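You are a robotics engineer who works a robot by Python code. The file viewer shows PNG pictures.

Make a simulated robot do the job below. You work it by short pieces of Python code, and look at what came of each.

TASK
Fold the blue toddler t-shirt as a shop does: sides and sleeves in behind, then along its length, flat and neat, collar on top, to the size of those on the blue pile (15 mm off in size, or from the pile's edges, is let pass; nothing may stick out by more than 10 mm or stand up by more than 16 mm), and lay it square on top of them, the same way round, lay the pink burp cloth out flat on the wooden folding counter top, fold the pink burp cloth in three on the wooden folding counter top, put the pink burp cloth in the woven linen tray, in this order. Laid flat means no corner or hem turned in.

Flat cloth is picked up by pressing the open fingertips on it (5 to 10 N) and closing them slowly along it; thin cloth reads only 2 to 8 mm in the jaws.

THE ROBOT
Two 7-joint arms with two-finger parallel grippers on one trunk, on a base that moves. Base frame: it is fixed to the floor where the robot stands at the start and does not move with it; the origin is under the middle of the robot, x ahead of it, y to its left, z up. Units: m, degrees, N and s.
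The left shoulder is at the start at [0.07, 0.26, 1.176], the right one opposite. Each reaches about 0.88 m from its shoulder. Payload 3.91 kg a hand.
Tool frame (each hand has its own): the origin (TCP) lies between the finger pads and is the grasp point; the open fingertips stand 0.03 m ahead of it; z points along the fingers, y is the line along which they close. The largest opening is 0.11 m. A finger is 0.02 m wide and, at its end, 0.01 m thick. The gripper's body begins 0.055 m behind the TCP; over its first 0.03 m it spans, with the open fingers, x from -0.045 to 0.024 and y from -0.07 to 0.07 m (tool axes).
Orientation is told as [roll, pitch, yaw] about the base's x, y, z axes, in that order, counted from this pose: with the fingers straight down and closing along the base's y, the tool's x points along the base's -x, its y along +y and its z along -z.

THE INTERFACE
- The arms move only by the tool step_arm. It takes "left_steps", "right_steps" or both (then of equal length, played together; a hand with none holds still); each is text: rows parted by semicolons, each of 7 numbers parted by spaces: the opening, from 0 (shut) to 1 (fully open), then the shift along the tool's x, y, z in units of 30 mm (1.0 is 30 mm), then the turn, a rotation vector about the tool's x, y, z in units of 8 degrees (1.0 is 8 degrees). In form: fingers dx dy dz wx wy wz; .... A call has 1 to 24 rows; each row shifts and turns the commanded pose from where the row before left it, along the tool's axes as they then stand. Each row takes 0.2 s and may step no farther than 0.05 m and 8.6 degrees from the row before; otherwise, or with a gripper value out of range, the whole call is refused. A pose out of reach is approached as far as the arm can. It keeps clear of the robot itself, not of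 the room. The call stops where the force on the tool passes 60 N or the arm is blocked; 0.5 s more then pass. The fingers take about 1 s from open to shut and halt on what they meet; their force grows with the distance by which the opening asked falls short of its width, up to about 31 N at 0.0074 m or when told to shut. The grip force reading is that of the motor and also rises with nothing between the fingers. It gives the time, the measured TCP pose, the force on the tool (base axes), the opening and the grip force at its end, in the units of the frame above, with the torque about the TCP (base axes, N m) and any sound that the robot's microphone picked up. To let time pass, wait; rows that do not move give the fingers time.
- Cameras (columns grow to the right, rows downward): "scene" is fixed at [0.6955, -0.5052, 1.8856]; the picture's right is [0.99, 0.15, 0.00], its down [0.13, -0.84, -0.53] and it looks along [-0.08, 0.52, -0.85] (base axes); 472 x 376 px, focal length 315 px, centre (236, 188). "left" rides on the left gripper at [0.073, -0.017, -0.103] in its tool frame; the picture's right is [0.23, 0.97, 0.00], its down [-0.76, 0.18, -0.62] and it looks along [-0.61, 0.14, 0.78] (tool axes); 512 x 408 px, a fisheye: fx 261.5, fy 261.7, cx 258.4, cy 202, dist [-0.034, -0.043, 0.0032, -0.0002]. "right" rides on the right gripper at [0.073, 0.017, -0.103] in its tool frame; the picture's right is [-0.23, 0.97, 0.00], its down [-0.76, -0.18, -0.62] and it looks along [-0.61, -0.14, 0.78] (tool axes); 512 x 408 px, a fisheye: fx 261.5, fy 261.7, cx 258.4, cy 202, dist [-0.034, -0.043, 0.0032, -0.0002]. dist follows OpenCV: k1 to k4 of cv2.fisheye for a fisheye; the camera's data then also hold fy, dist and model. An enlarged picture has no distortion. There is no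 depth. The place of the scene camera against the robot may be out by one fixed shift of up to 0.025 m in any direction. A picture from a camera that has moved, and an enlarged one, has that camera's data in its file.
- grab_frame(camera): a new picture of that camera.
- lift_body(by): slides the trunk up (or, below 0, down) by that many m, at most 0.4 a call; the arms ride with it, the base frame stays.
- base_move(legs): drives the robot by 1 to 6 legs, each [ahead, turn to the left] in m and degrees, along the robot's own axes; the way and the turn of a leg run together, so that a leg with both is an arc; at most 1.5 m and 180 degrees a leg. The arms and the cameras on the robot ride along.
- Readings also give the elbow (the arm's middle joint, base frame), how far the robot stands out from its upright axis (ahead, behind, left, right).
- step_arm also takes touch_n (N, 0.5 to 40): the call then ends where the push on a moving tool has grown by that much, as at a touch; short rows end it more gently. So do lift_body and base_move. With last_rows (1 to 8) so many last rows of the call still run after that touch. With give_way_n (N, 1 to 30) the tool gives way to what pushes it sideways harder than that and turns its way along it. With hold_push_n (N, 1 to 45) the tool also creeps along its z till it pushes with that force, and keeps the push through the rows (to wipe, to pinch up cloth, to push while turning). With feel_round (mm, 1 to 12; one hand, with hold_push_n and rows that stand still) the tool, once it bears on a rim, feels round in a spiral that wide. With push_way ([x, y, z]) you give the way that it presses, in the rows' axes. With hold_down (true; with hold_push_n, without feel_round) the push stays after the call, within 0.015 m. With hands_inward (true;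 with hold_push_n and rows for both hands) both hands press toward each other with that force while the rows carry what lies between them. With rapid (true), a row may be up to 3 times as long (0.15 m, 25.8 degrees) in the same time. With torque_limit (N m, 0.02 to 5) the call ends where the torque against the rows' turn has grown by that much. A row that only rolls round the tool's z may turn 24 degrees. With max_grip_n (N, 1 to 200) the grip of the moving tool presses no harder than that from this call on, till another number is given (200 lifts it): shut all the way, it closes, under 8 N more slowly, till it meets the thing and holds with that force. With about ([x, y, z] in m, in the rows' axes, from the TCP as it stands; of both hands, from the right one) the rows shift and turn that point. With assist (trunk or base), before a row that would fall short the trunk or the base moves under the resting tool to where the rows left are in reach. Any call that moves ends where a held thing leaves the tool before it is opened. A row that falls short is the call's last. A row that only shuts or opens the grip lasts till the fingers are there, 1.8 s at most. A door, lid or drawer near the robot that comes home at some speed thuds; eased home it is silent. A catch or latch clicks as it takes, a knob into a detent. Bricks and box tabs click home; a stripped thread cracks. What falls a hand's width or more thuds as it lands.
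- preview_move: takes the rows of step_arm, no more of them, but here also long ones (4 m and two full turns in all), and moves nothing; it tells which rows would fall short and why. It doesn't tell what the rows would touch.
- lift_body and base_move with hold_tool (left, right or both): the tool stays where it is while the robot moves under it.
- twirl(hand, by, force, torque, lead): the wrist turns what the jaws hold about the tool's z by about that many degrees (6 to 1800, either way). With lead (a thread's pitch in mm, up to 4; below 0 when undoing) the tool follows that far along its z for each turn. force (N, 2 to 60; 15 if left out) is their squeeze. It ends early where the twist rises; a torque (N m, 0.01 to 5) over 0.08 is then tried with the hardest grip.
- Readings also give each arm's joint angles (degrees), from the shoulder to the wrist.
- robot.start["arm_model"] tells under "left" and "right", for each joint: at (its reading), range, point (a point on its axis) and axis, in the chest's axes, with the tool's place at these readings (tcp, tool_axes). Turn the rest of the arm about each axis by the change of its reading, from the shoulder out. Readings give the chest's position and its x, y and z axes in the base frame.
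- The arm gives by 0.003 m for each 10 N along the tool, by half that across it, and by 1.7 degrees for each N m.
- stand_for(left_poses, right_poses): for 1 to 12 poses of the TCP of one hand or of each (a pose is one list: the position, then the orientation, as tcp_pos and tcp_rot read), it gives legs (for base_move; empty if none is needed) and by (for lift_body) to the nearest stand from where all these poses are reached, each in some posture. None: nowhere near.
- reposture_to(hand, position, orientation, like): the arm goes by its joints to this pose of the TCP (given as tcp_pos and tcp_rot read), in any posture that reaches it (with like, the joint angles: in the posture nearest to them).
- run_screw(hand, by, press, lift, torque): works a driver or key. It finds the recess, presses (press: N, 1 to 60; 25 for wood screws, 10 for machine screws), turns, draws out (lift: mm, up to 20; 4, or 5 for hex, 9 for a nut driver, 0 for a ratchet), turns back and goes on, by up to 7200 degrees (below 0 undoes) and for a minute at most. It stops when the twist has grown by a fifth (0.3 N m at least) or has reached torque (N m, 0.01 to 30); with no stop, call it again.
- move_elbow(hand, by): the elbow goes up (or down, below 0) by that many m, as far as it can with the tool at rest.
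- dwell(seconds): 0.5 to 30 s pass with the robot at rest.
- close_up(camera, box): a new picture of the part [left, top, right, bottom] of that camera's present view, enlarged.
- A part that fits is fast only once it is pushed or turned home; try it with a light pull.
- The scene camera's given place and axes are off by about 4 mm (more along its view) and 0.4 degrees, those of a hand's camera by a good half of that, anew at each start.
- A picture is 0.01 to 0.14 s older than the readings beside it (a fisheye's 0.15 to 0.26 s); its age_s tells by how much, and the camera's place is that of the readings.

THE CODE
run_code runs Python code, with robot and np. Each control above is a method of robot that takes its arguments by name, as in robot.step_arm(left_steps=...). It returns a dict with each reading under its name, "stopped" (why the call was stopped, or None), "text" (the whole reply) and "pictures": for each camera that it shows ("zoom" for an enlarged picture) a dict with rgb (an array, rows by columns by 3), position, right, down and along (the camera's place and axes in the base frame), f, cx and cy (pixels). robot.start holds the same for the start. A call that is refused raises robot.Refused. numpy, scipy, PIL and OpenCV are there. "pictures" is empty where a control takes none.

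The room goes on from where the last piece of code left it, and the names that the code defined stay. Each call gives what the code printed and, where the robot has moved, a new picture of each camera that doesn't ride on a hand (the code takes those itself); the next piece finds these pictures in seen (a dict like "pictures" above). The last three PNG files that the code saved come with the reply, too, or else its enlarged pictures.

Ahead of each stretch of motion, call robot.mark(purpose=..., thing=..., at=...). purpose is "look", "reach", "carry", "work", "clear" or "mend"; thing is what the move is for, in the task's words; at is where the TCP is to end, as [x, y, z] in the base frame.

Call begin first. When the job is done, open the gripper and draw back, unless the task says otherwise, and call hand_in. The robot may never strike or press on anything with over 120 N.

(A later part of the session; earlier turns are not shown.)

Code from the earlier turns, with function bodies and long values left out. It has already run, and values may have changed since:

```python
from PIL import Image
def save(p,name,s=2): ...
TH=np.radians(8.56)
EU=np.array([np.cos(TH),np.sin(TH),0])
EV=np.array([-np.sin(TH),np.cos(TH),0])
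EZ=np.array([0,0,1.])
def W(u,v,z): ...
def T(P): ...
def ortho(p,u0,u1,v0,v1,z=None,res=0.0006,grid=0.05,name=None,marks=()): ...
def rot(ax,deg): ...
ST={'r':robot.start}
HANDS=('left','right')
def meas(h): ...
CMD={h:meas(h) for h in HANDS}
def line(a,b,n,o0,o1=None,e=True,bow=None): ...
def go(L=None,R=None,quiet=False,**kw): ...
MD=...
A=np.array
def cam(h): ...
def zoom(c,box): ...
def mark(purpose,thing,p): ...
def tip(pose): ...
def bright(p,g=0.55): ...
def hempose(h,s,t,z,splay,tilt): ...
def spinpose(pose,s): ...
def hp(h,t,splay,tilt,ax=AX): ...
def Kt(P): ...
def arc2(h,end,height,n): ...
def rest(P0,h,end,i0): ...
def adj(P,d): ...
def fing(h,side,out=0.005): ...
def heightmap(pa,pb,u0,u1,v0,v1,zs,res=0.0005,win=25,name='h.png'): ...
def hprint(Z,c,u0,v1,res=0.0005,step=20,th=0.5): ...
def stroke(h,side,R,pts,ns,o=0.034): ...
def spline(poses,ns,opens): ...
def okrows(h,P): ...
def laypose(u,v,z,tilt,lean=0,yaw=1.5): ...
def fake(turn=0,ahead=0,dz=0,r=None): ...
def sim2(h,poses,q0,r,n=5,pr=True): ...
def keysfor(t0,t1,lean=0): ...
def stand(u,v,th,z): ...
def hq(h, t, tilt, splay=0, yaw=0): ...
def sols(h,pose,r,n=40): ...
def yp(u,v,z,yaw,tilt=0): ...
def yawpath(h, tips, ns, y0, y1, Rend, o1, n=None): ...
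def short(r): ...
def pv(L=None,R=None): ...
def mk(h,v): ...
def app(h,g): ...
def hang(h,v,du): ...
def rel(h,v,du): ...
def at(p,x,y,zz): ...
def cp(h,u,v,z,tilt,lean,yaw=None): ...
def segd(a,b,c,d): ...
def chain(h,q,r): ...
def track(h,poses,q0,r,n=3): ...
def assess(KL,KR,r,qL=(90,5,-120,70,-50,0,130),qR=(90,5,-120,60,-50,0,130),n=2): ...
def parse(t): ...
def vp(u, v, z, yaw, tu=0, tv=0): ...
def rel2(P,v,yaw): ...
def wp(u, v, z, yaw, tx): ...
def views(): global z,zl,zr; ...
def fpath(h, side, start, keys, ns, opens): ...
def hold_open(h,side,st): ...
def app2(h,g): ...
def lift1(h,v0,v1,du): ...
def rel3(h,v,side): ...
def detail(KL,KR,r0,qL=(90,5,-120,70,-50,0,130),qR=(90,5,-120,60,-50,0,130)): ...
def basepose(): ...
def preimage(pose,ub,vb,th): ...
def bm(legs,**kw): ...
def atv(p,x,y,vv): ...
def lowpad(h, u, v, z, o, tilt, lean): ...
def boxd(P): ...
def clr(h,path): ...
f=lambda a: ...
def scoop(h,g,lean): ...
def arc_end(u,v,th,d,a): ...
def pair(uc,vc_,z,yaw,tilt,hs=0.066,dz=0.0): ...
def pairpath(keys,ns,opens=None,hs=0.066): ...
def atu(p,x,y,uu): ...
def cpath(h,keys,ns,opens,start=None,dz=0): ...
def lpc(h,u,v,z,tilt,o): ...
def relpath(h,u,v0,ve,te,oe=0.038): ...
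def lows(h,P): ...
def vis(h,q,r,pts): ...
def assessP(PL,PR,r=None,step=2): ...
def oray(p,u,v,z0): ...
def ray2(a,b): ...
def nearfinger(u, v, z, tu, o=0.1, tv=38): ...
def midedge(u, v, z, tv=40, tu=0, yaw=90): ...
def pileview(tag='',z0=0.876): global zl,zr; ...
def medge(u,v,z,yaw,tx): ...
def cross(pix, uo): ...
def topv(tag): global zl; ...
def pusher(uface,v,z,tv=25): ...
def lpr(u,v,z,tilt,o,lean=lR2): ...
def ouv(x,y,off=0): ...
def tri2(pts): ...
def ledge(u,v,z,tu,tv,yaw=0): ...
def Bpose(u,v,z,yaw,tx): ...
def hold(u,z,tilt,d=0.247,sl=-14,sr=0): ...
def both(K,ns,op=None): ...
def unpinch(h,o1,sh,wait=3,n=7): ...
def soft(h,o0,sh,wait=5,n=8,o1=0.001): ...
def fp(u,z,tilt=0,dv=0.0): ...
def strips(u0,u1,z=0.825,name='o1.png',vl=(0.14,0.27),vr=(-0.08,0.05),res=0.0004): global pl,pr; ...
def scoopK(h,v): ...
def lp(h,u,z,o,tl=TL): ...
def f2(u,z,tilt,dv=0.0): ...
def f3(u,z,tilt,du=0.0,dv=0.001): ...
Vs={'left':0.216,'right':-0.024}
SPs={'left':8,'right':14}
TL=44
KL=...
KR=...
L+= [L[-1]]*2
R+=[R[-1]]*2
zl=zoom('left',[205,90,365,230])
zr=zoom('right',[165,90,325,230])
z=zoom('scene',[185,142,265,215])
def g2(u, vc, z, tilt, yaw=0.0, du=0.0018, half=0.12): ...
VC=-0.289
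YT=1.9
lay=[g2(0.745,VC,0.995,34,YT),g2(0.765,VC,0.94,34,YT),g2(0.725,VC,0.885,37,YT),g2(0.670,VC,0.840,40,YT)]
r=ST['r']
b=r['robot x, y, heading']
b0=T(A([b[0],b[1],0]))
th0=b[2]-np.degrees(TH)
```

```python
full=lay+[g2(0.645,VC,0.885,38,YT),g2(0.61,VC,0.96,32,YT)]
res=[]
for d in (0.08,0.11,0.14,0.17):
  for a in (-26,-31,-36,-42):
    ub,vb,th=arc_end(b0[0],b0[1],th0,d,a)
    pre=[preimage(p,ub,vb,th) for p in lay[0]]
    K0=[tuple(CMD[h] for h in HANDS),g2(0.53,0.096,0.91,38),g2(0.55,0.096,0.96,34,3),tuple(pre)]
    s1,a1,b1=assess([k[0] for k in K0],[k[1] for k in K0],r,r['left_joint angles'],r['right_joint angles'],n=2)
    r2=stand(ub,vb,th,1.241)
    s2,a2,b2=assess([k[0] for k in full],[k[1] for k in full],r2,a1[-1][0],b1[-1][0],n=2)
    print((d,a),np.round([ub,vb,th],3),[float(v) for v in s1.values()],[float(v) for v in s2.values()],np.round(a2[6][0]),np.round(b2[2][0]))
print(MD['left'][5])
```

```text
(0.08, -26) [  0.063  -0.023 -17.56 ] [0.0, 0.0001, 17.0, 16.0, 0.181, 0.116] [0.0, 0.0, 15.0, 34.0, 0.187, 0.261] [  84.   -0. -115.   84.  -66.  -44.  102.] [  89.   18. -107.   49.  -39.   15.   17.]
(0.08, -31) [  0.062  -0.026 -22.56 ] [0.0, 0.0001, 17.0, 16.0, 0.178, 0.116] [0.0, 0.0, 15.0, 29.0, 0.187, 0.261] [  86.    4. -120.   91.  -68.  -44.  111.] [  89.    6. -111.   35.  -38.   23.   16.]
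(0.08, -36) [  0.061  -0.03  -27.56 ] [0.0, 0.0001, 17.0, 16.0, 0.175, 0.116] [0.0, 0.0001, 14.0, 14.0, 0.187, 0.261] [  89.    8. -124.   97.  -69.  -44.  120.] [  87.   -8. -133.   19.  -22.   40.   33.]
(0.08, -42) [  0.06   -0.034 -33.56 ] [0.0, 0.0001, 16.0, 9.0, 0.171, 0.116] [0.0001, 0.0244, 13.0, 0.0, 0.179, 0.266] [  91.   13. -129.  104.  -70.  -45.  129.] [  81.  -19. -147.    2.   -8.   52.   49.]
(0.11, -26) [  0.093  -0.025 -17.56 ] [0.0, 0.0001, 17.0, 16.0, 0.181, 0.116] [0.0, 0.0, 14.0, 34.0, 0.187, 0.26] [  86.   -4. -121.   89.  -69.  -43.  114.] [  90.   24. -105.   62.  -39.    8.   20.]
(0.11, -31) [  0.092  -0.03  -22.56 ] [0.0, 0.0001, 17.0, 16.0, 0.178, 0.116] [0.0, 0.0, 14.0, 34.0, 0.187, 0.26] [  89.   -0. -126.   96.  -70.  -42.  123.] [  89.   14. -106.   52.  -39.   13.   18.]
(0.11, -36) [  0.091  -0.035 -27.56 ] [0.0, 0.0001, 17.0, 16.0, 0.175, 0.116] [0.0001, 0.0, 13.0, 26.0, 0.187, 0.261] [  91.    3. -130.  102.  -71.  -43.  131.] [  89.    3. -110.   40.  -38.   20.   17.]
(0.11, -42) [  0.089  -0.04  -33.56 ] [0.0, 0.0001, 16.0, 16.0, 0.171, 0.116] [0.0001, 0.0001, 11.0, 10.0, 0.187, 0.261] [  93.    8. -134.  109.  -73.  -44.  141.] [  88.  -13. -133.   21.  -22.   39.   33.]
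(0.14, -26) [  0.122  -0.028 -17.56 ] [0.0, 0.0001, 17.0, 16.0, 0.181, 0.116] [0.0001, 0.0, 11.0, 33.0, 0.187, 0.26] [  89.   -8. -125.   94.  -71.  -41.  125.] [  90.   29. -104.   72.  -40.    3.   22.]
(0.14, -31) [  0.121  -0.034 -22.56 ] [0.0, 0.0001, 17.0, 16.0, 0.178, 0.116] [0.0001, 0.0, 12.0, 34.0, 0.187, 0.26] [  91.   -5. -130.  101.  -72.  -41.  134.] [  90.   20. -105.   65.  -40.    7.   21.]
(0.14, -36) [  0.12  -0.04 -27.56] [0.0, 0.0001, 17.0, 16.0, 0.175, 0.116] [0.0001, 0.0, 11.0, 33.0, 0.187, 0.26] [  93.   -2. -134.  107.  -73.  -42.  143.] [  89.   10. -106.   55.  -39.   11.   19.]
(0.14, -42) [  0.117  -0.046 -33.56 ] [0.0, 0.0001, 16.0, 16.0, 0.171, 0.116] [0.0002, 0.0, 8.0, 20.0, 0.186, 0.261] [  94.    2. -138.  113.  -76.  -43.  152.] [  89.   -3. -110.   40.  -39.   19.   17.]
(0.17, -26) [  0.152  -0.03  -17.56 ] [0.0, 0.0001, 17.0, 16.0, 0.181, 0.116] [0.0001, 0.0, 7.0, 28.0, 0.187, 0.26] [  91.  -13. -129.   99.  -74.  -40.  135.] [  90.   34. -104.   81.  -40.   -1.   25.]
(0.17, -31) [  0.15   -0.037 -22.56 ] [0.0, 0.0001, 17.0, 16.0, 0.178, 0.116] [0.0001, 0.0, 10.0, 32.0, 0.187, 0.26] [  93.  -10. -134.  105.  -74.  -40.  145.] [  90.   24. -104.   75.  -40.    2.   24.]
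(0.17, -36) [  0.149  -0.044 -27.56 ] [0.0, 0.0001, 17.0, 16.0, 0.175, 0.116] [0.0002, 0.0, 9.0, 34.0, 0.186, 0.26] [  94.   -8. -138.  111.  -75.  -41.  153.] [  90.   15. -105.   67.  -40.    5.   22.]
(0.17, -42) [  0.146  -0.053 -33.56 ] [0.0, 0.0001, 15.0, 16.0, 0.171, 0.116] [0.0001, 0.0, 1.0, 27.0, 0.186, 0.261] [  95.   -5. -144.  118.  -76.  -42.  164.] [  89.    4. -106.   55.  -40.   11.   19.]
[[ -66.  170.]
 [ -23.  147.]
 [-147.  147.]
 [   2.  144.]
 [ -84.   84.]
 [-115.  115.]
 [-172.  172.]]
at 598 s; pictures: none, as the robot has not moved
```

```python
LEG=[0.11,-29]
ub,vb,th=arc_end(b0[0],b0[1],th0,*LEG); print(ub,vb,th)
pre=tuple(preimage(p,ub,vb,th) for p in g2(0.745,VC,1.0,34,YT))
pc=(T(tip(pre[0]))+T(tip(pre[1])))/2; print('pre centre',pc,T(tip(pre[0])),T(tip(pre[1])))
K=[g2(0.512,0.096,0.878,42),g2(0.552,0.096,0.928,38),g2(0.592,0.094,0.975,35,4),g2((0.592+pc[0])/2+0.005,(0.094+pc[1])/2,0.997,34,17),pre]
L,R=both(K,[3,3,3,3,4])
print(okrows('left',L),okrows('right',R)); assessP(L,R); print(pv(L,R))
print(np.round([np.linalg.norm(tip(l[:2])-tip(r_[:2])) for l,r_ in zip(L,R)],4))
```

```text
0.0920586410132177 -0.028169180647566204 -20.560000000000002
pre centre [0.68136588 0.07174442 1.        ] [0.62128545 0.17563658 1.        ] [ 0.74144632 -0.03214774  1.        ]
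(np.float64(0.0234), np.float64(4.35)) (np.float64(0.0303), np.float64(4.35))
{'eL': 0.0, 'eR': 0.0001, 'mL': 18.0, 'mR': 16.0, 'd': 0.186, 'wall': 0.117} end q [ 107.    7. -117.   91.  -66.  -18.  104.] [  97.   22. -108.   67.  -41.   10.   26.] elbows [0.37 0.32 1.34] [ 0.46 -0.33  1.28]
OK
[0.24   0.24   0.24   0.2401 0.2403 0.24   0.2395 0.2394 0.24   0.2402
 0.2398 0.24   0.2399 0.2394 0.2395 0.24  ]
at 598 s; pictures: scene
```

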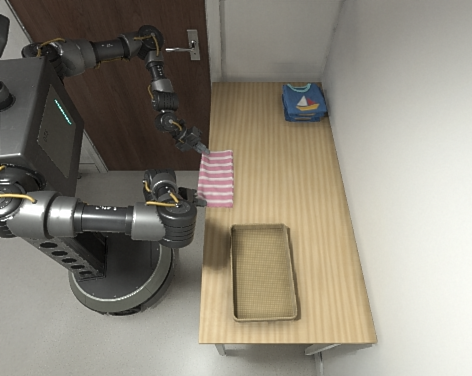

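```python
mark('carry','pink burp cloth',R[-1][0])
go(L,R)
pl=cam('left'); pr=cam('right')
save(bright(np.hstack([pl['rgb'],pr['rgb']]),0.75),'h.png',1.5)
z=zoom('scene',[205,115,305,215]); save(bright(z['rgb'],0.8),'z1.png')
```

```text
t 601.5 stopped None
left uvz [0.605  0.1719 1.0223] rot [34.2, -6.6, -55.2] err [ 0.1  1.2 -2.3] F [0.6 0.5 1. ] open 0.0039 grip 9.4 elbow [0.37 0.33 1.32] q [102.9, 8.8, -109.3, 89.8, -72.0, -21.9, 100.5]
right uvz [ 0.7325 -0.0466  1.0213] rot [-34.3, -11.7, 137.2] err [ 1.3  0.2 -2.8] F [-0.   0.5  0.7] open 0.0041 grip 4.2 elbow [ 0.46 -0.33  1.27] q [96.3, 22.2, -106.1, 65.8, -43.1, 10.5, 24.3]
at 602 s; pictures: scene, h.png, z1.png
```

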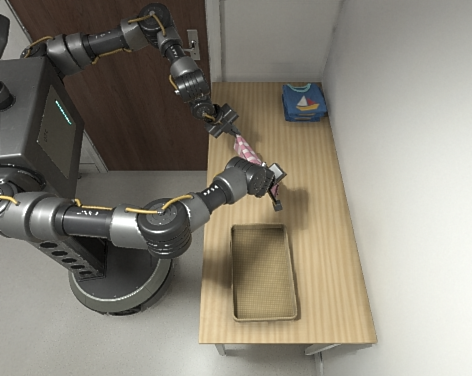

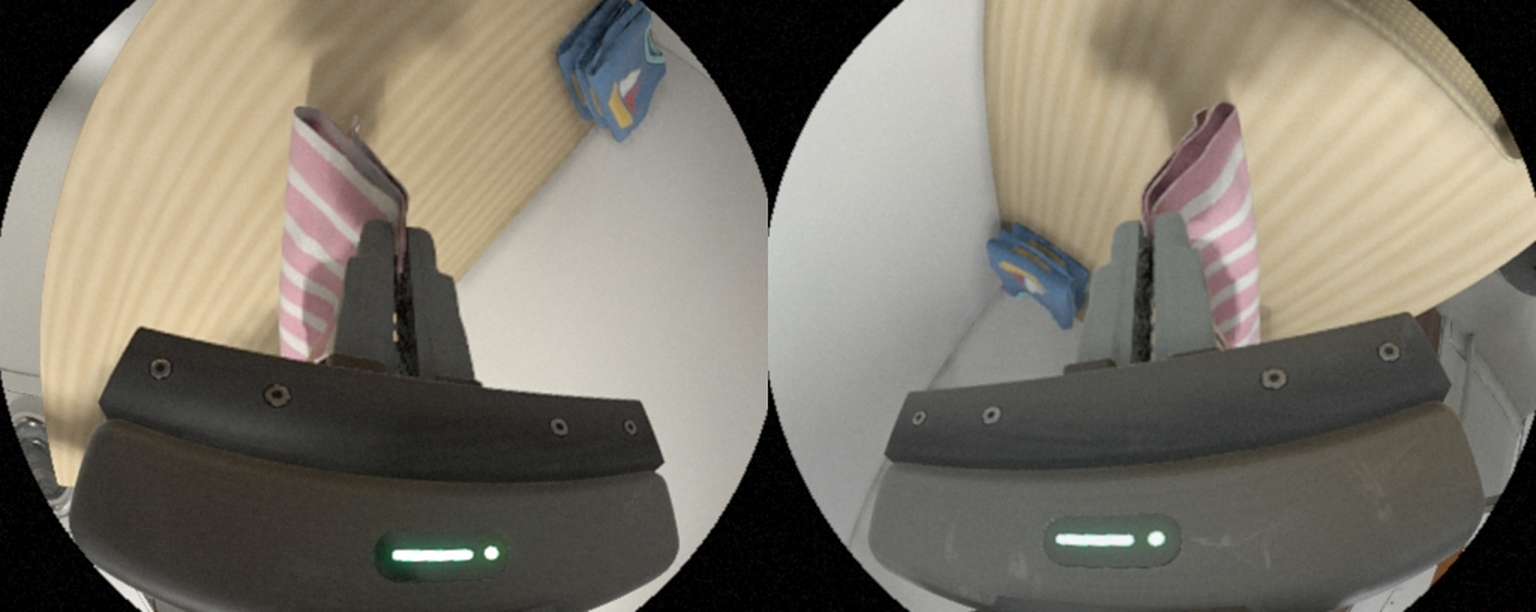

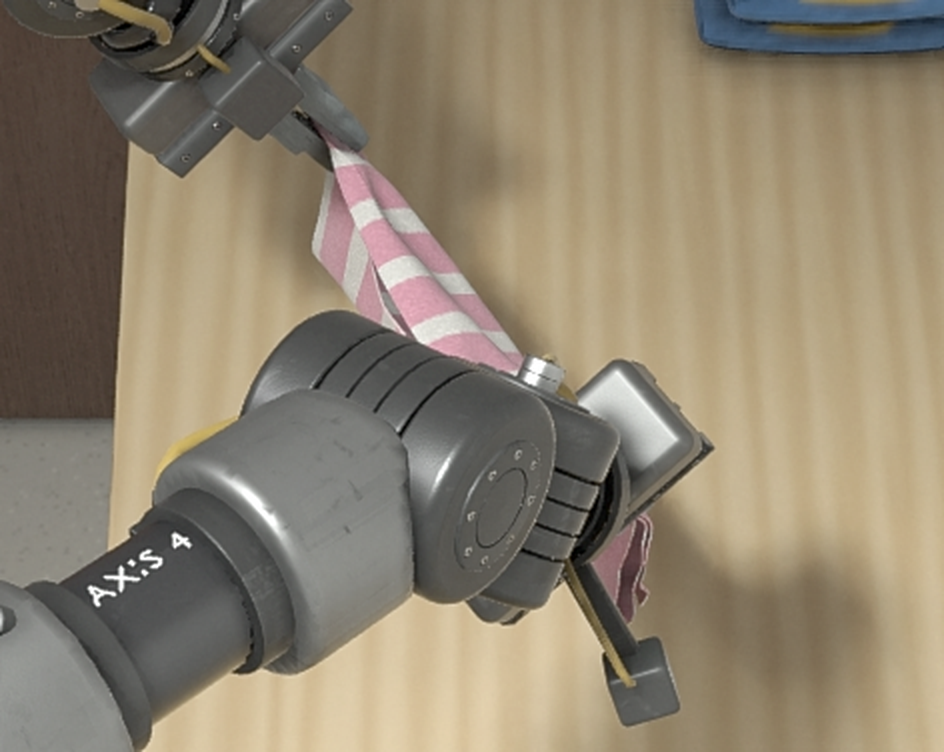

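```python
zl=zoom('left',[150,55,340,245]); zr=zoom('right',[185,55,375,245])
save(bright(zl['rgb'],0.65),'zl.png'); save(bright(zr['rgb'],0.6),'zr.png')
```

```text
at 602 s; pictures: zl.png, zr.png
```

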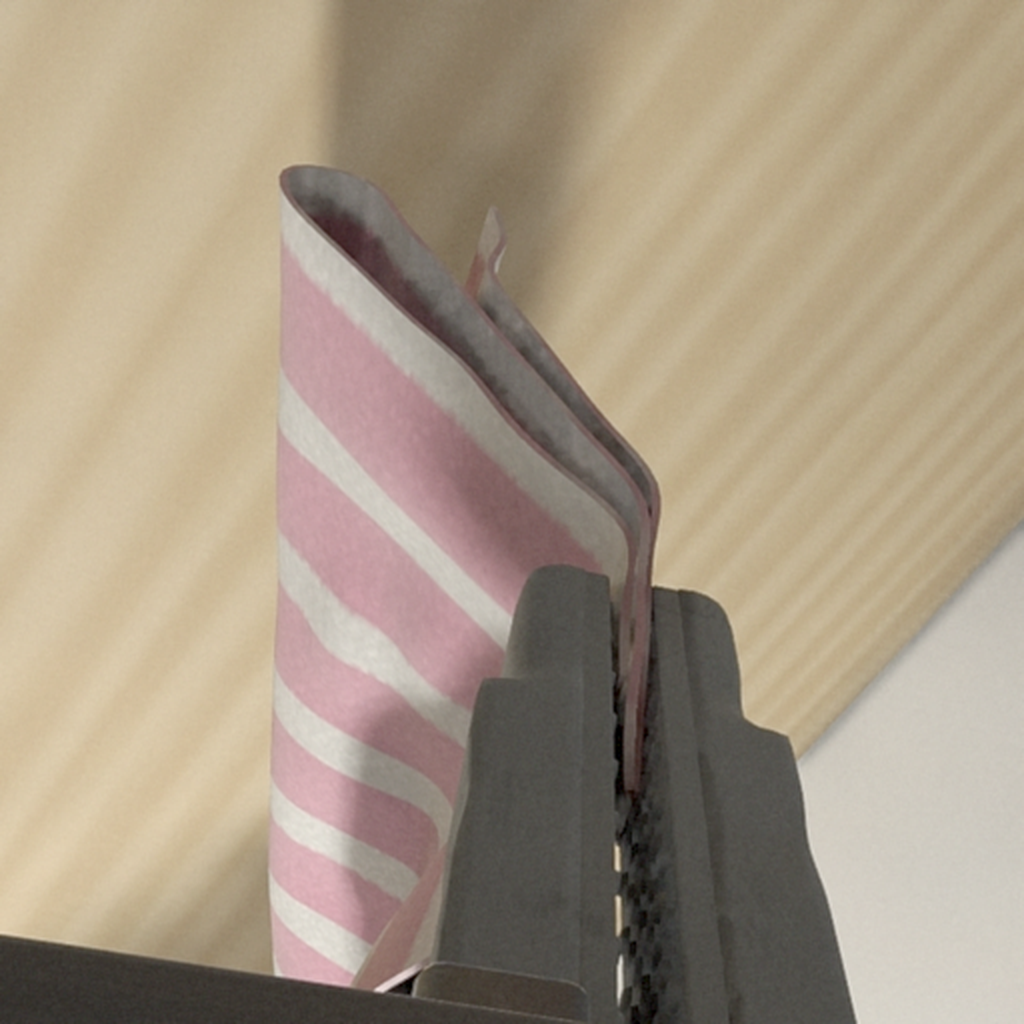

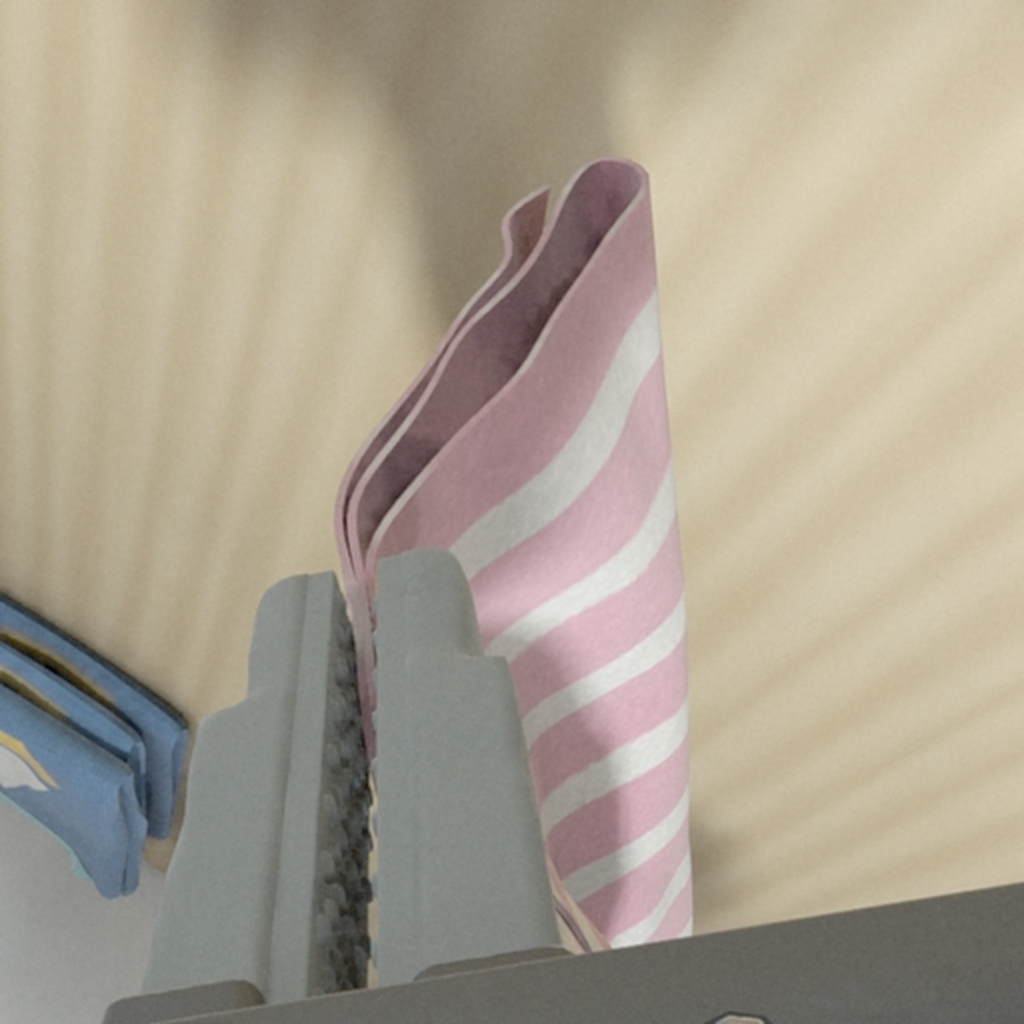

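```python
mark('carry','pink burp cloth',g2(0.745,VC,1.0,34,YT)[1][0])
bm([LEG])
for h in HANDS: print(h,np.round(T(tip(CMD[h])),4))
pl=cam('left'); pr=cam('right')
save(bright(np.hstack([pl['rgb'],pr['rgb']]),0.75),'h.png',1.5)
z=zoom('scene',[205,200,325,335]); save(bright(z['rgb'],0.8),'z1.png')
```

```text
t 604.2 stopped None
left uvz [ 0.7247 -0.1679  1.0223] rot [34.2, -6.8, -84.5] err [0. 0. 0.] F [0.9 0.2 0.9] open 0.0039 grip 8.9 elbow [0.6  0.09 1.31] q [102.8, 8.9, -109.2, 89.7, -72.0, -22.0, 100.3]
right uvz [ 0.7284 -0.4205  1.0219] rot [-34.3, -11.6, 107.8] err [0. 0. 0.] F [-0.   0.4  0.4] open 0.0041 grip 3.8 elbow [ 0.36 -0.53  1.27] q [96.2, 22.2, -106.0, 66.0, -43.1, 10.2, 24.5]
base [ 0.085 -0.027  0.   ] -20.76 [0.0897, -0.0141, 1.2402] [0.77, 0.28, 0.36, 0.45]
left [ 0.7414 -0.1718  0.9977]
right [ 0.7443 -0.4129  0.9976]
at 605 s; pictures: scene, h.png, z1.png
```

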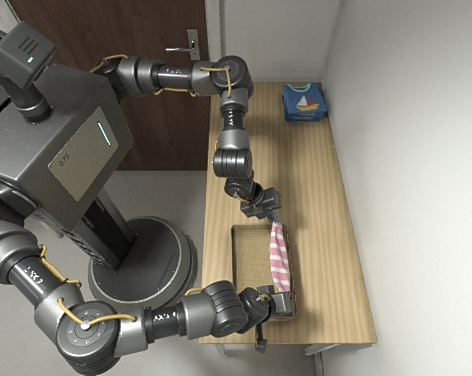

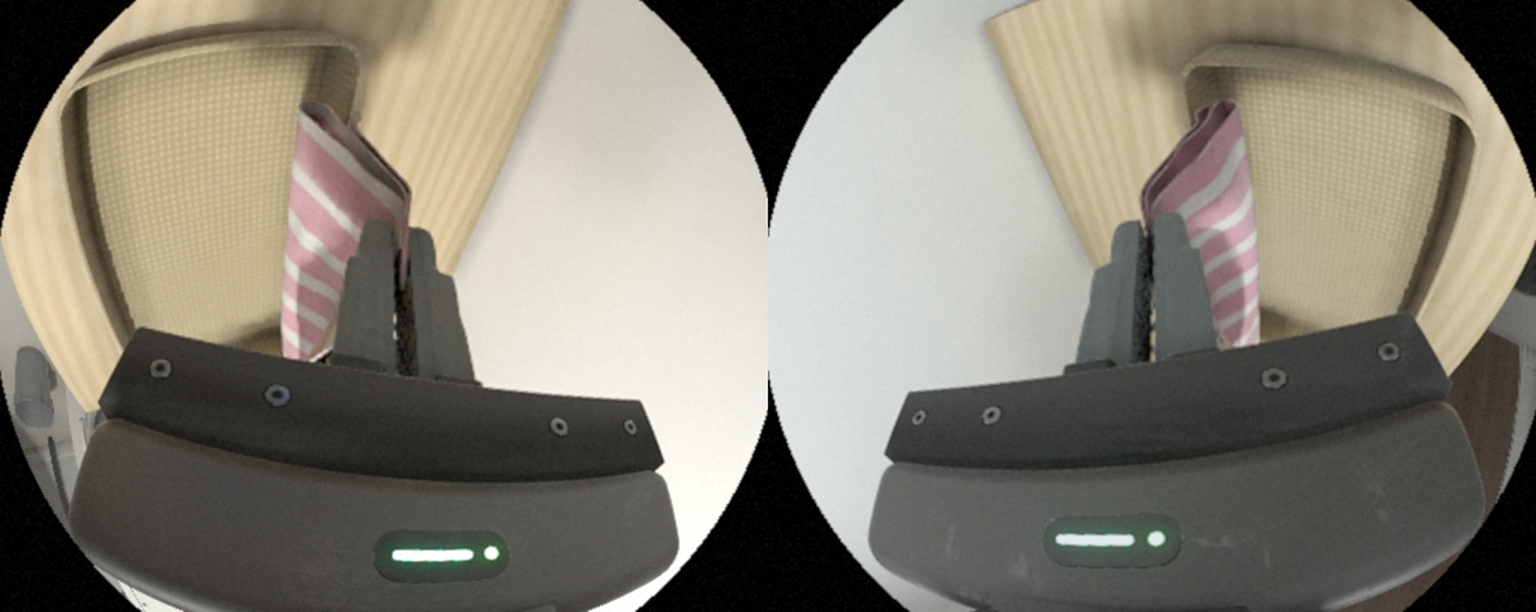

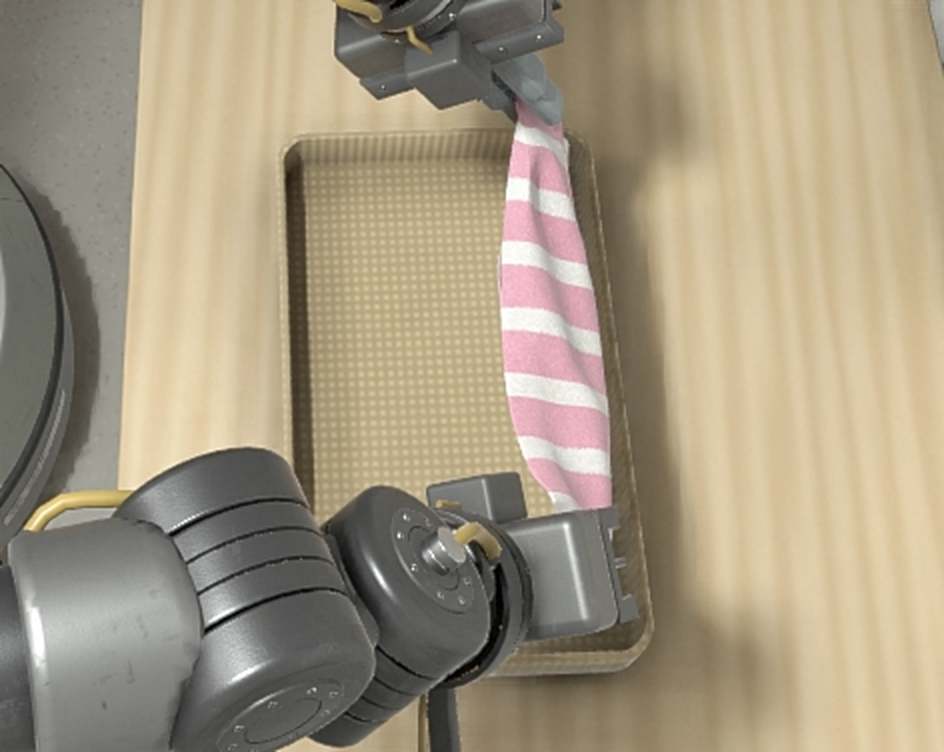

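```python
ortho(pl,0.56,0.84,-0.30,-0.09,z=0.86,res=0.0005,grid=0.02,name='t1.png'); ortho(pr,0.56,0.84,-0.49,-0.28,z=0.86,res=0.0005,grid=0.02,name='t2.png')
o=np.vstack([np.array(Image.open('t1.png')),np.array(Image.open('t2.png'))]); save(bright(o,0.8),'o1.png',1.4)
zl=zoom('left',[150,15,340,205]); zr=zoom('right',[205,15,395,205])
save(bright(zl['rgb'],0.65),'zl.png'); save(bright(zr['rgb'],0.6),'zr.png')
```

```text
at 605 s; pictures: o1.png, zl.png, zr.png
```

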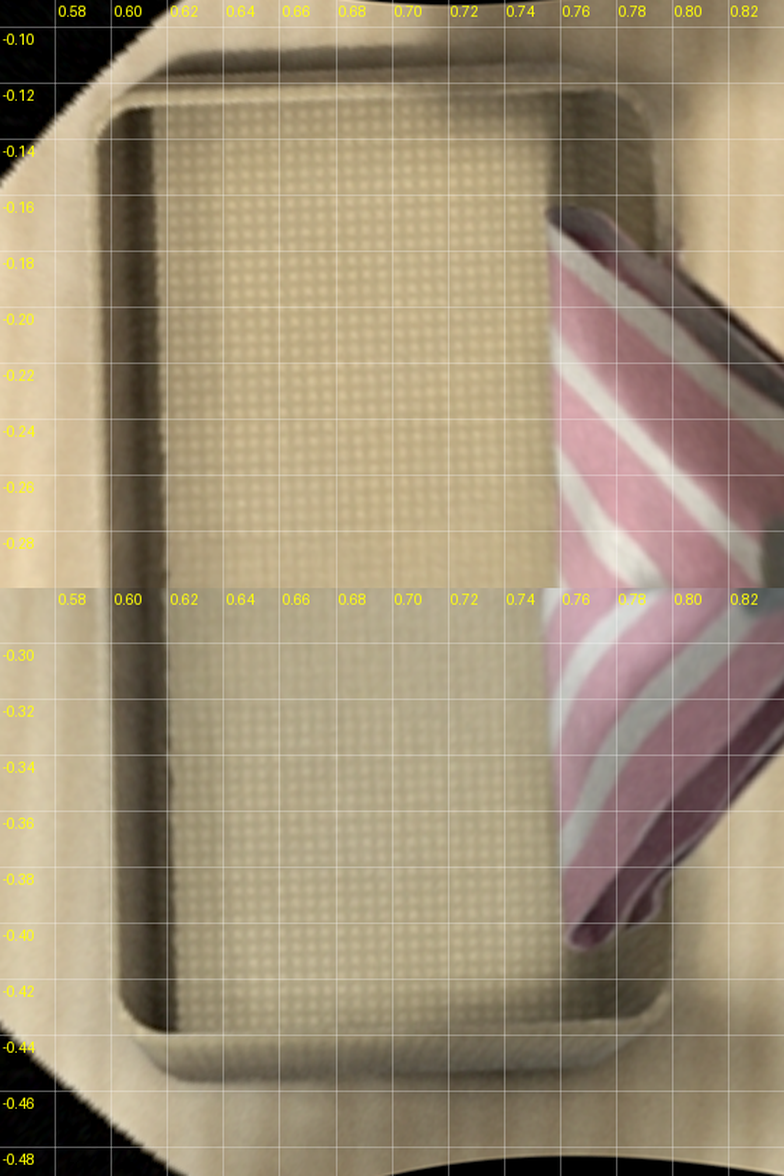

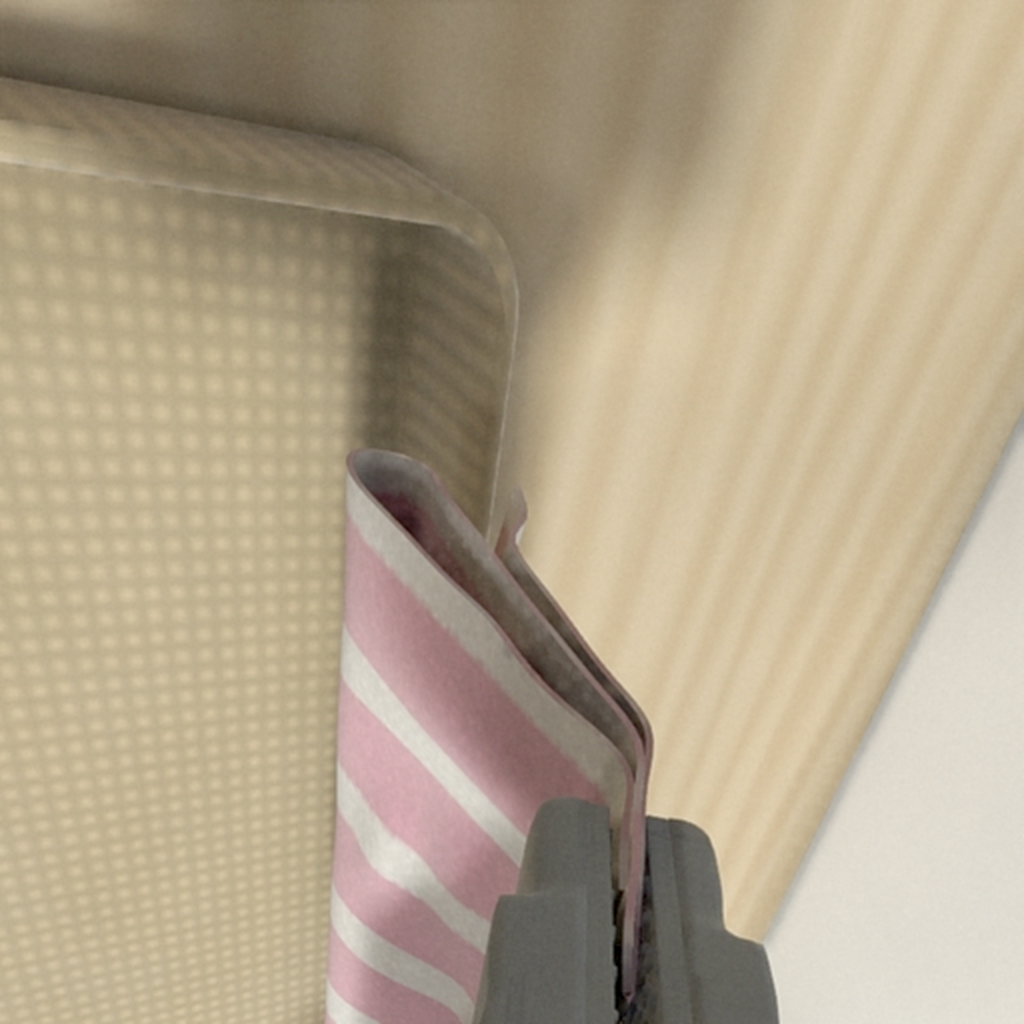

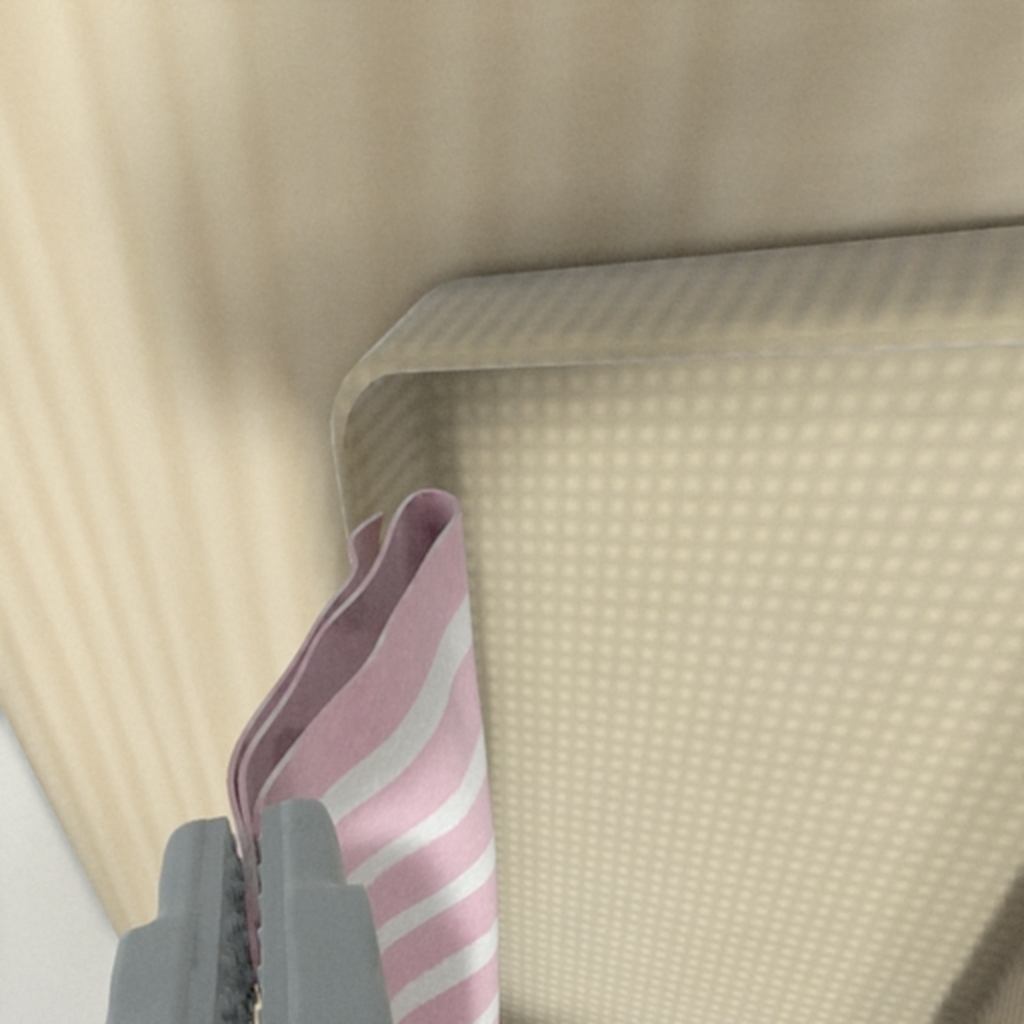

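```python
for nm,(x,y) in dict(fold=(375,450),foldnear=(347,470),flap=(516,483),bend=(645,750)).items(): print('L',nm,[atv(zl,x,y,vv) for vv in (-0.152,-0.155,-0.158)])
for nm,(x,y) in dict(fold=(435,490),foldnear=(460,510),flap=(380,515),bend=(235,780)).items(): print('R',nm,[atv(zr,x,y,vv) for vv in (-0.420,-0.423,-0.426)])
def trayclr(h,P):
    # least distance of finger / body sample points to the tray's walls and floor
    out=[]
    Rt=rot(EZ,-1.5)
    for p,R,o in P:
        pts=[];bod=[]
        for s in(-1,1):
            for zz,tk in((0.03,0.011),(0.013,0.011),(0.012,0.017),(0.0,0.018),(-0.015,0.02),(-0.03,0.022),(-0.045,0.025),(-0.055,0.026)):
                for x in(-0.011,0.011):
                    for y in(0,tk): pts.append(p+R@A([x,s*(o/2+y),zz]))
        for x in np.linspace(-0.045,0.024,4):
            for y in np.linspace(-0.07,0.07,29): bod.append(p+R@A([x,y,-0.055]))
        def dist(Q):
            Q=A([T(q) for q in Q]); d=Q[:,:2]-A([0.697,-0.281]); c,s_=np.cos(np.radians(1.5)),np.sin(np.radians(1.5))
            a=np.abs(c*d[:,0]+s_*d[:,1]); b=np.abs(-s_*d[:,0]+c*d[:,1])
            sd=np.maximum(a-0.099,b-0.1585)     # signed distance to the wall's mid line
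            hor=np.maximum(np.abs(sd)-0.003,0); ver=np.maximum(Q[:,2]-0.862,0)
            return np.hypot(hor,ver).min(),Q[:,2].min()
        out.append(np.r_[dist(pts),dist(bod)])
    return np.round(out,3)
VC=-0.284; YT=1.5
K=[g2(0.750,VC,0.955,34,YT),g2(0.746,VC,0.925,35,YT),g2(0.712,VC,0.885,37,YT),g2(0.664,VC,0.842,38,YT)]
L,R=both(K,[3,2,3,5])
print(np.hstack([trayclr('left',L),trayclr('right',R)])); assessP(L,R); print(pv(L,R))
```

```text
L fold [array([ 0.7432, -0.152 ,  0.9005]), array([ 0.747 , -0.155 ,  0.8925]), array([ 0.7507, -0.158 ,  0.8844])]
L foldnear [array([ 0.7338, -0.152 ,  0.9101]), array([ 0.7371, -0.155 ,  0.9025]), array([ 0.7405, -0.158 ,  0.8948])]
L flap [array([ 0.7671, -0.152 ,  0.9124]), array([ 0.7719, -0.155 ,  0.9049]), array([ 0.7767, -0.158 ,  0.8974])]
L bend [array([ 0.7405, -0.152 ,  0.9977]), array([ 0.7441, -0.155 ,  0.9938]), array([ 0.7478, -0.158 ,  0.99  ])]
R fold [array([ 0.7604, -0.42  ,  0.8878]), array([ 0.7576, -0.423 ,  0.8937]), array([ 0.7549, -0.426 ,  0.8996])]
R foldnear [array([ 0.7514, -0.42  ,  0.8954]), array([ 0.7489, -0.423 ,  0.901 ]), array([ 0.7464, -0.426 ,  0.9066])]
R flap [array([ 0.7682, -0.42  ,  0.8994]), array([ 0.7652, -0.423 ,  0.905 ]), array([ 0.7623, -0.426 ,  0.9105])]
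R bend [array([ 0.7542, -0.42  ,  0.9854]), array([ 0.7517, -0.423 ,  0.9883]), array([ 0.7491, -0.426 ,  0.9912])]
[[0.123 0.98  0.154 1.015 0.118 0.979 0.151 1.012]
 [0.106 0.964 0.137 0.999 0.103 0.963 0.134 0.996]
 [0.09  0.948 0.121 0.983 0.087 0.947 0.118 0.979]
 [0.076 0.932 0.105 0.967 0.072 0.931 0.102 0.963]
 [0.063 0.917 0.089 0.951 0.058 0.917 0.086 0.948]
 [0.05  0.903 0.074 0.936 0.045 0.902 0.07  0.932]
 [0.039 0.889 0.059 0.921 0.034 0.888 0.056 0.917]
 [0.032 0.877 0.046 0.907 0.026 0.876 0.042 0.904]
 [0.028 0.866 0.034 0.896 0.022 0.865 0.031 0.893]
 [0.025 0.856 0.025 0.885 0.018 0.855 0.022 0.882]
 [0.023 0.847 0.023 0.876 0.015 0.846 0.021 0.872]
 [0.022 0.839 0.022 0.868 0.013 0.838 0.02  0.865]
 [0.017 0.834 0.022 0.863 0.012 0.833 0.02  0.859]]
{'eL': 0.0, 'eR': 0.0, 'mL': 16.0, 'mR': 40.0, 'd': 0.187, 'wall': 0.278} end q [  90.    1. -123.   95.  -68.  -40.  117.] [  76.   33. -100.   82.  -30.  -10.   14.] elbows [0.59 0.04 1.22] [ 0.3  -0.58  1.15]
OK
at 605 s; pictures: scene
```

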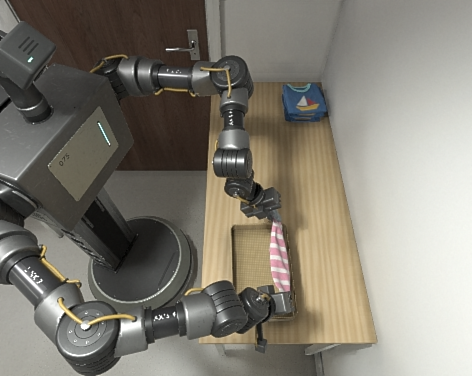

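```python
K=[g2(0.751,VC,0.956,34,YT),g2(0.762,VC,0.934,34,YT),g2(0.752,VC,0.921,35,YT),g2(0.707,VC,0.889,37,YT),g2(0.665,VC,0.843,38,YT)]
L,R=both(K,[3,3,2,4,5])
c=np.hstack([trayclr('left',L),trayclr('right',R)]); print(c.min(0)); print(pv(L,R))
mark('carry','pink burp cloth',R[-1][0])
go(L,R)
pl=cam('left'); pr=cam('right')
save(bright(np.hstack([pl['rgb'],pr['rgb']]),0.75),'h.png',1.5)
z=zoom('scene',[205,200,325,335]); save(bright(z['rgb'],0.8),'z1.png')
```

```text
[0.018 0.835 0.022 0.864 0.012 0.834 0.02  0.86 ]
OK
t 608.6 stopped None
left uvz [ 0.6456 -0.1615  0.8658] rot [38.4, -6.3, -84.8] err [ 0.3 -1.2 -0.6] F [1.  0.1 1.3] open 0.0039 grip 8.8 elbow [0.59 0.04 1.2 ] q [86.2, 2.1, -117.8, 94.8, -72.4, -43.8, 116.1]
right uvz [ 0.6491 -0.4123  0.8655] rot [-38.7, -11.2, 108.6] err [ 0.4 -0.6 -0.4] F [0.3 0.4 0.5] open 0.0041 grip 4.3 elbow [ 0.3  -0.58  1.17] q [79.8, 32.3, -108.5, 83.1, -24.9, -8.5, 18.8]
at 609 s; pictures: scene, h.png, z1.png
```

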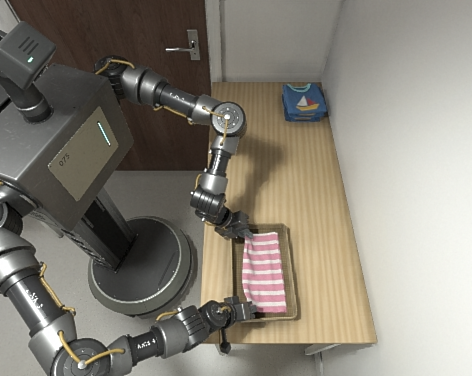

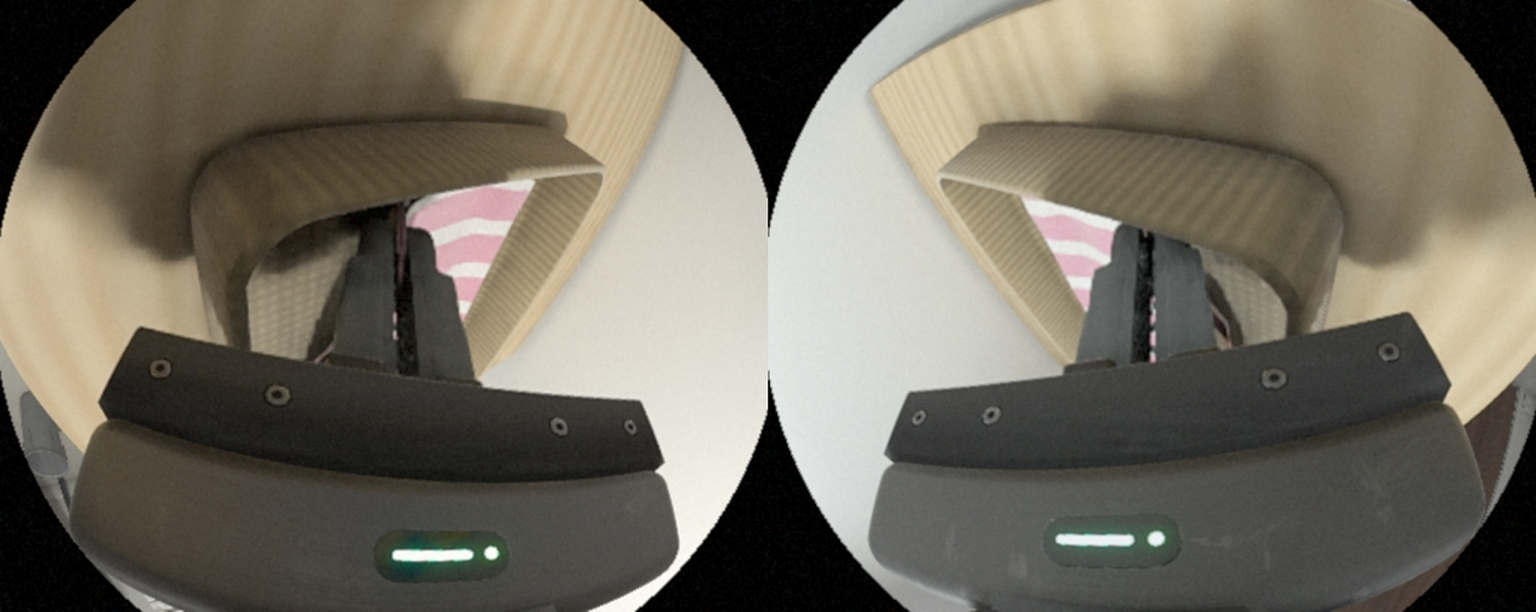

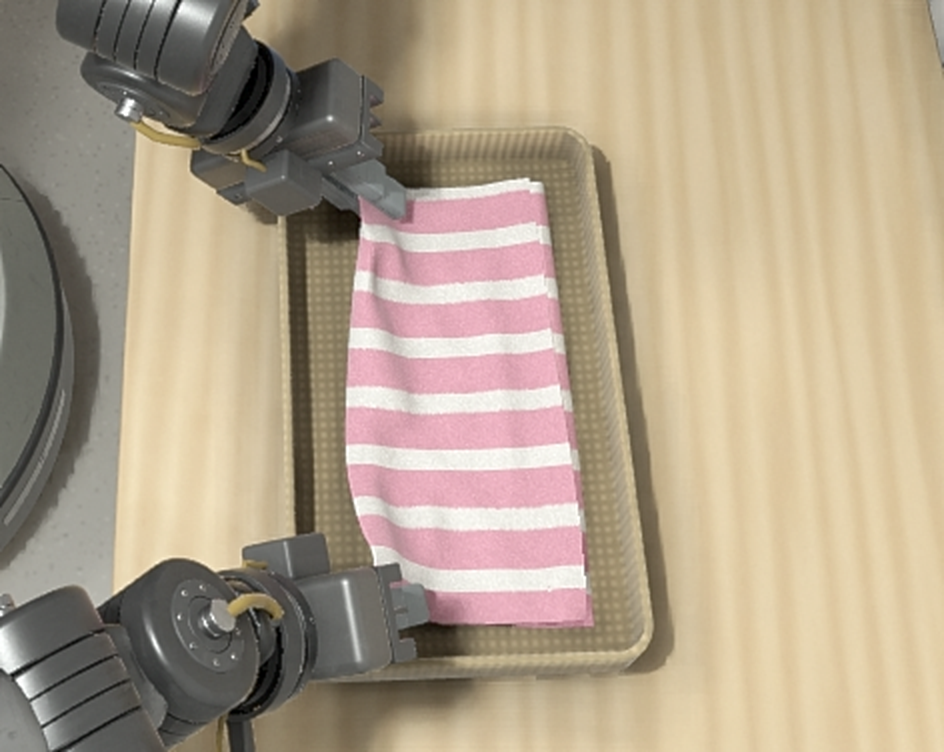

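```python
P={}
end=dict(zip(HANDS,g2(0.575,VC,0.985,30,YT,half=0.128)))
for h in HANDS:
    p,R_=CMD[h]; n=R_[:,1]*np.sign(R_[2,1]); a=R_[:,2]
    o1=0.024
    q1=p+n*(o1-0.004)/2
    op=line((p,R_),(q1,R_),3,0.004,o1)
    q2=q1-a*0.030-n*0.002; q3=q1-a*0.065+n*0.004
    wd=spline([(q1,R_),(q2,R_),(q3,R_),end[h]],[4,2,5],[o1,o1,0.032,0.07])
    P[h]=op+[op[-1]]+wd
c=np.hstack([trayclr('left',P['left']),trayclr('right',P['right'])]); print(c); assessP(P['left'],P['right']); print(pv(P['left'],P['right']))
```

```text
[[0.016 0.834 0.022 0.865 0.012 0.833 0.02  0.862]
 [0.016 0.834 0.022 0.868 0.012 0.833 0.02  0.865]
 [0.016 0.834 0.022 0.87  0.012 0.833 0.02  0.866]
 [0.016 0.834 0.022 0.87  0.012 0.833 0.02  0.866]
 [0.017 0.837 0.026 0.873 0.011 0.836 0.024 0.87 ]
 [0.017 0.842 0.033 0.878 0.012 0.841 0.031 0.874]
 [0.018 0.848 0.041 0.884 0.011 0.847 0.039 0.88 ]
 [0.018 0.856 0.051 0.892 0.011 0.855 0.049 0.888]
 [0.021 0.869 0.067 0.906 0.011 0.867 0.064 0.902]
 [0.028 0.885 0.086 0.923 0.022 0.883 0.083 0.919]
 [0.039 0.901 0.109 0.943 0.037 0.899 0.105 0.939]
 [0.058 0.919 0.135 0.966 0.057 0.918 0.132 0.962]
 [0.08  0.937 0.161 0.988 0.08  0.936 0.158 0.984]
 [0.1   0.952 0.182 1.007 0.1   0.951 0.18  1.003]
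 [0.114 0.961 0.196 1.02  0.115 0.96  0.194 1.016]]
{'eL': 0.0, 'eR': 0.0, 'mL': 14.0, 'mR': 32.0, 'd': 0.187, 'wall': 0.361} end q [ 116.   -6. -124.  120.  -67.  -19.  143.] [ 90.  44. -94. 106. -52.  -9.  32.] elbows [0.54 0.01 1.39] [ 0.25 -0.63  1.24]
OK
at 609 s; pictures: scene
```

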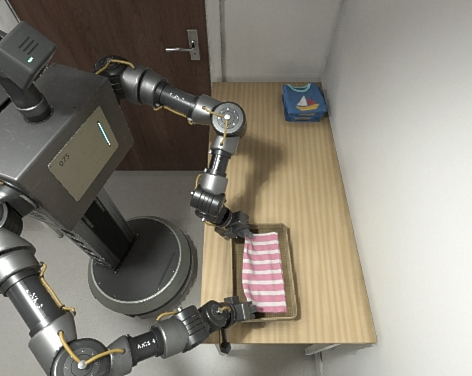

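```python
mark('clear','pink burp cloth',P['right'][-1][0])
go(P['left'],P['right'])
pl=cam('left'); pr=cam('right')
save(bright(np.hstack([pl['rgb'],pr['rgb']]),0.75),'h.png',1.5)
z=zoom('scene',[220,215,310,330]); save(bright(z['rgb'],0.8),'z1.png')
```

```text
t 612.2 stopped None
left uvz [ 0.5581 -0.1539  1.0104] rot [30.5, -7.0, -84.0] err [-0.4 -1.7 -0.3] F [0.9 0.4 0.7] open 0.0699 grip 0.0 elbow [0.55 0.02 1.38] q [114.1, -4.2, -118.2, 120.1, -71.9, -17.8, 142.5]
right uvz [ 0.5622 -0.4217  1.0098] rot [-30.8, -12.5, 107.0] err [ 0.  -2.  -0.4] F [0.5 0.3 0.8] open 0.0701 grip 0.0 elbow [ 0.25 -0.62  1.27] q [98.2, 43.9, -104.8, 107.5, -47.5, -5.2, 36.7]
at 612 s; pictures: scene, h.png, z1.png
```

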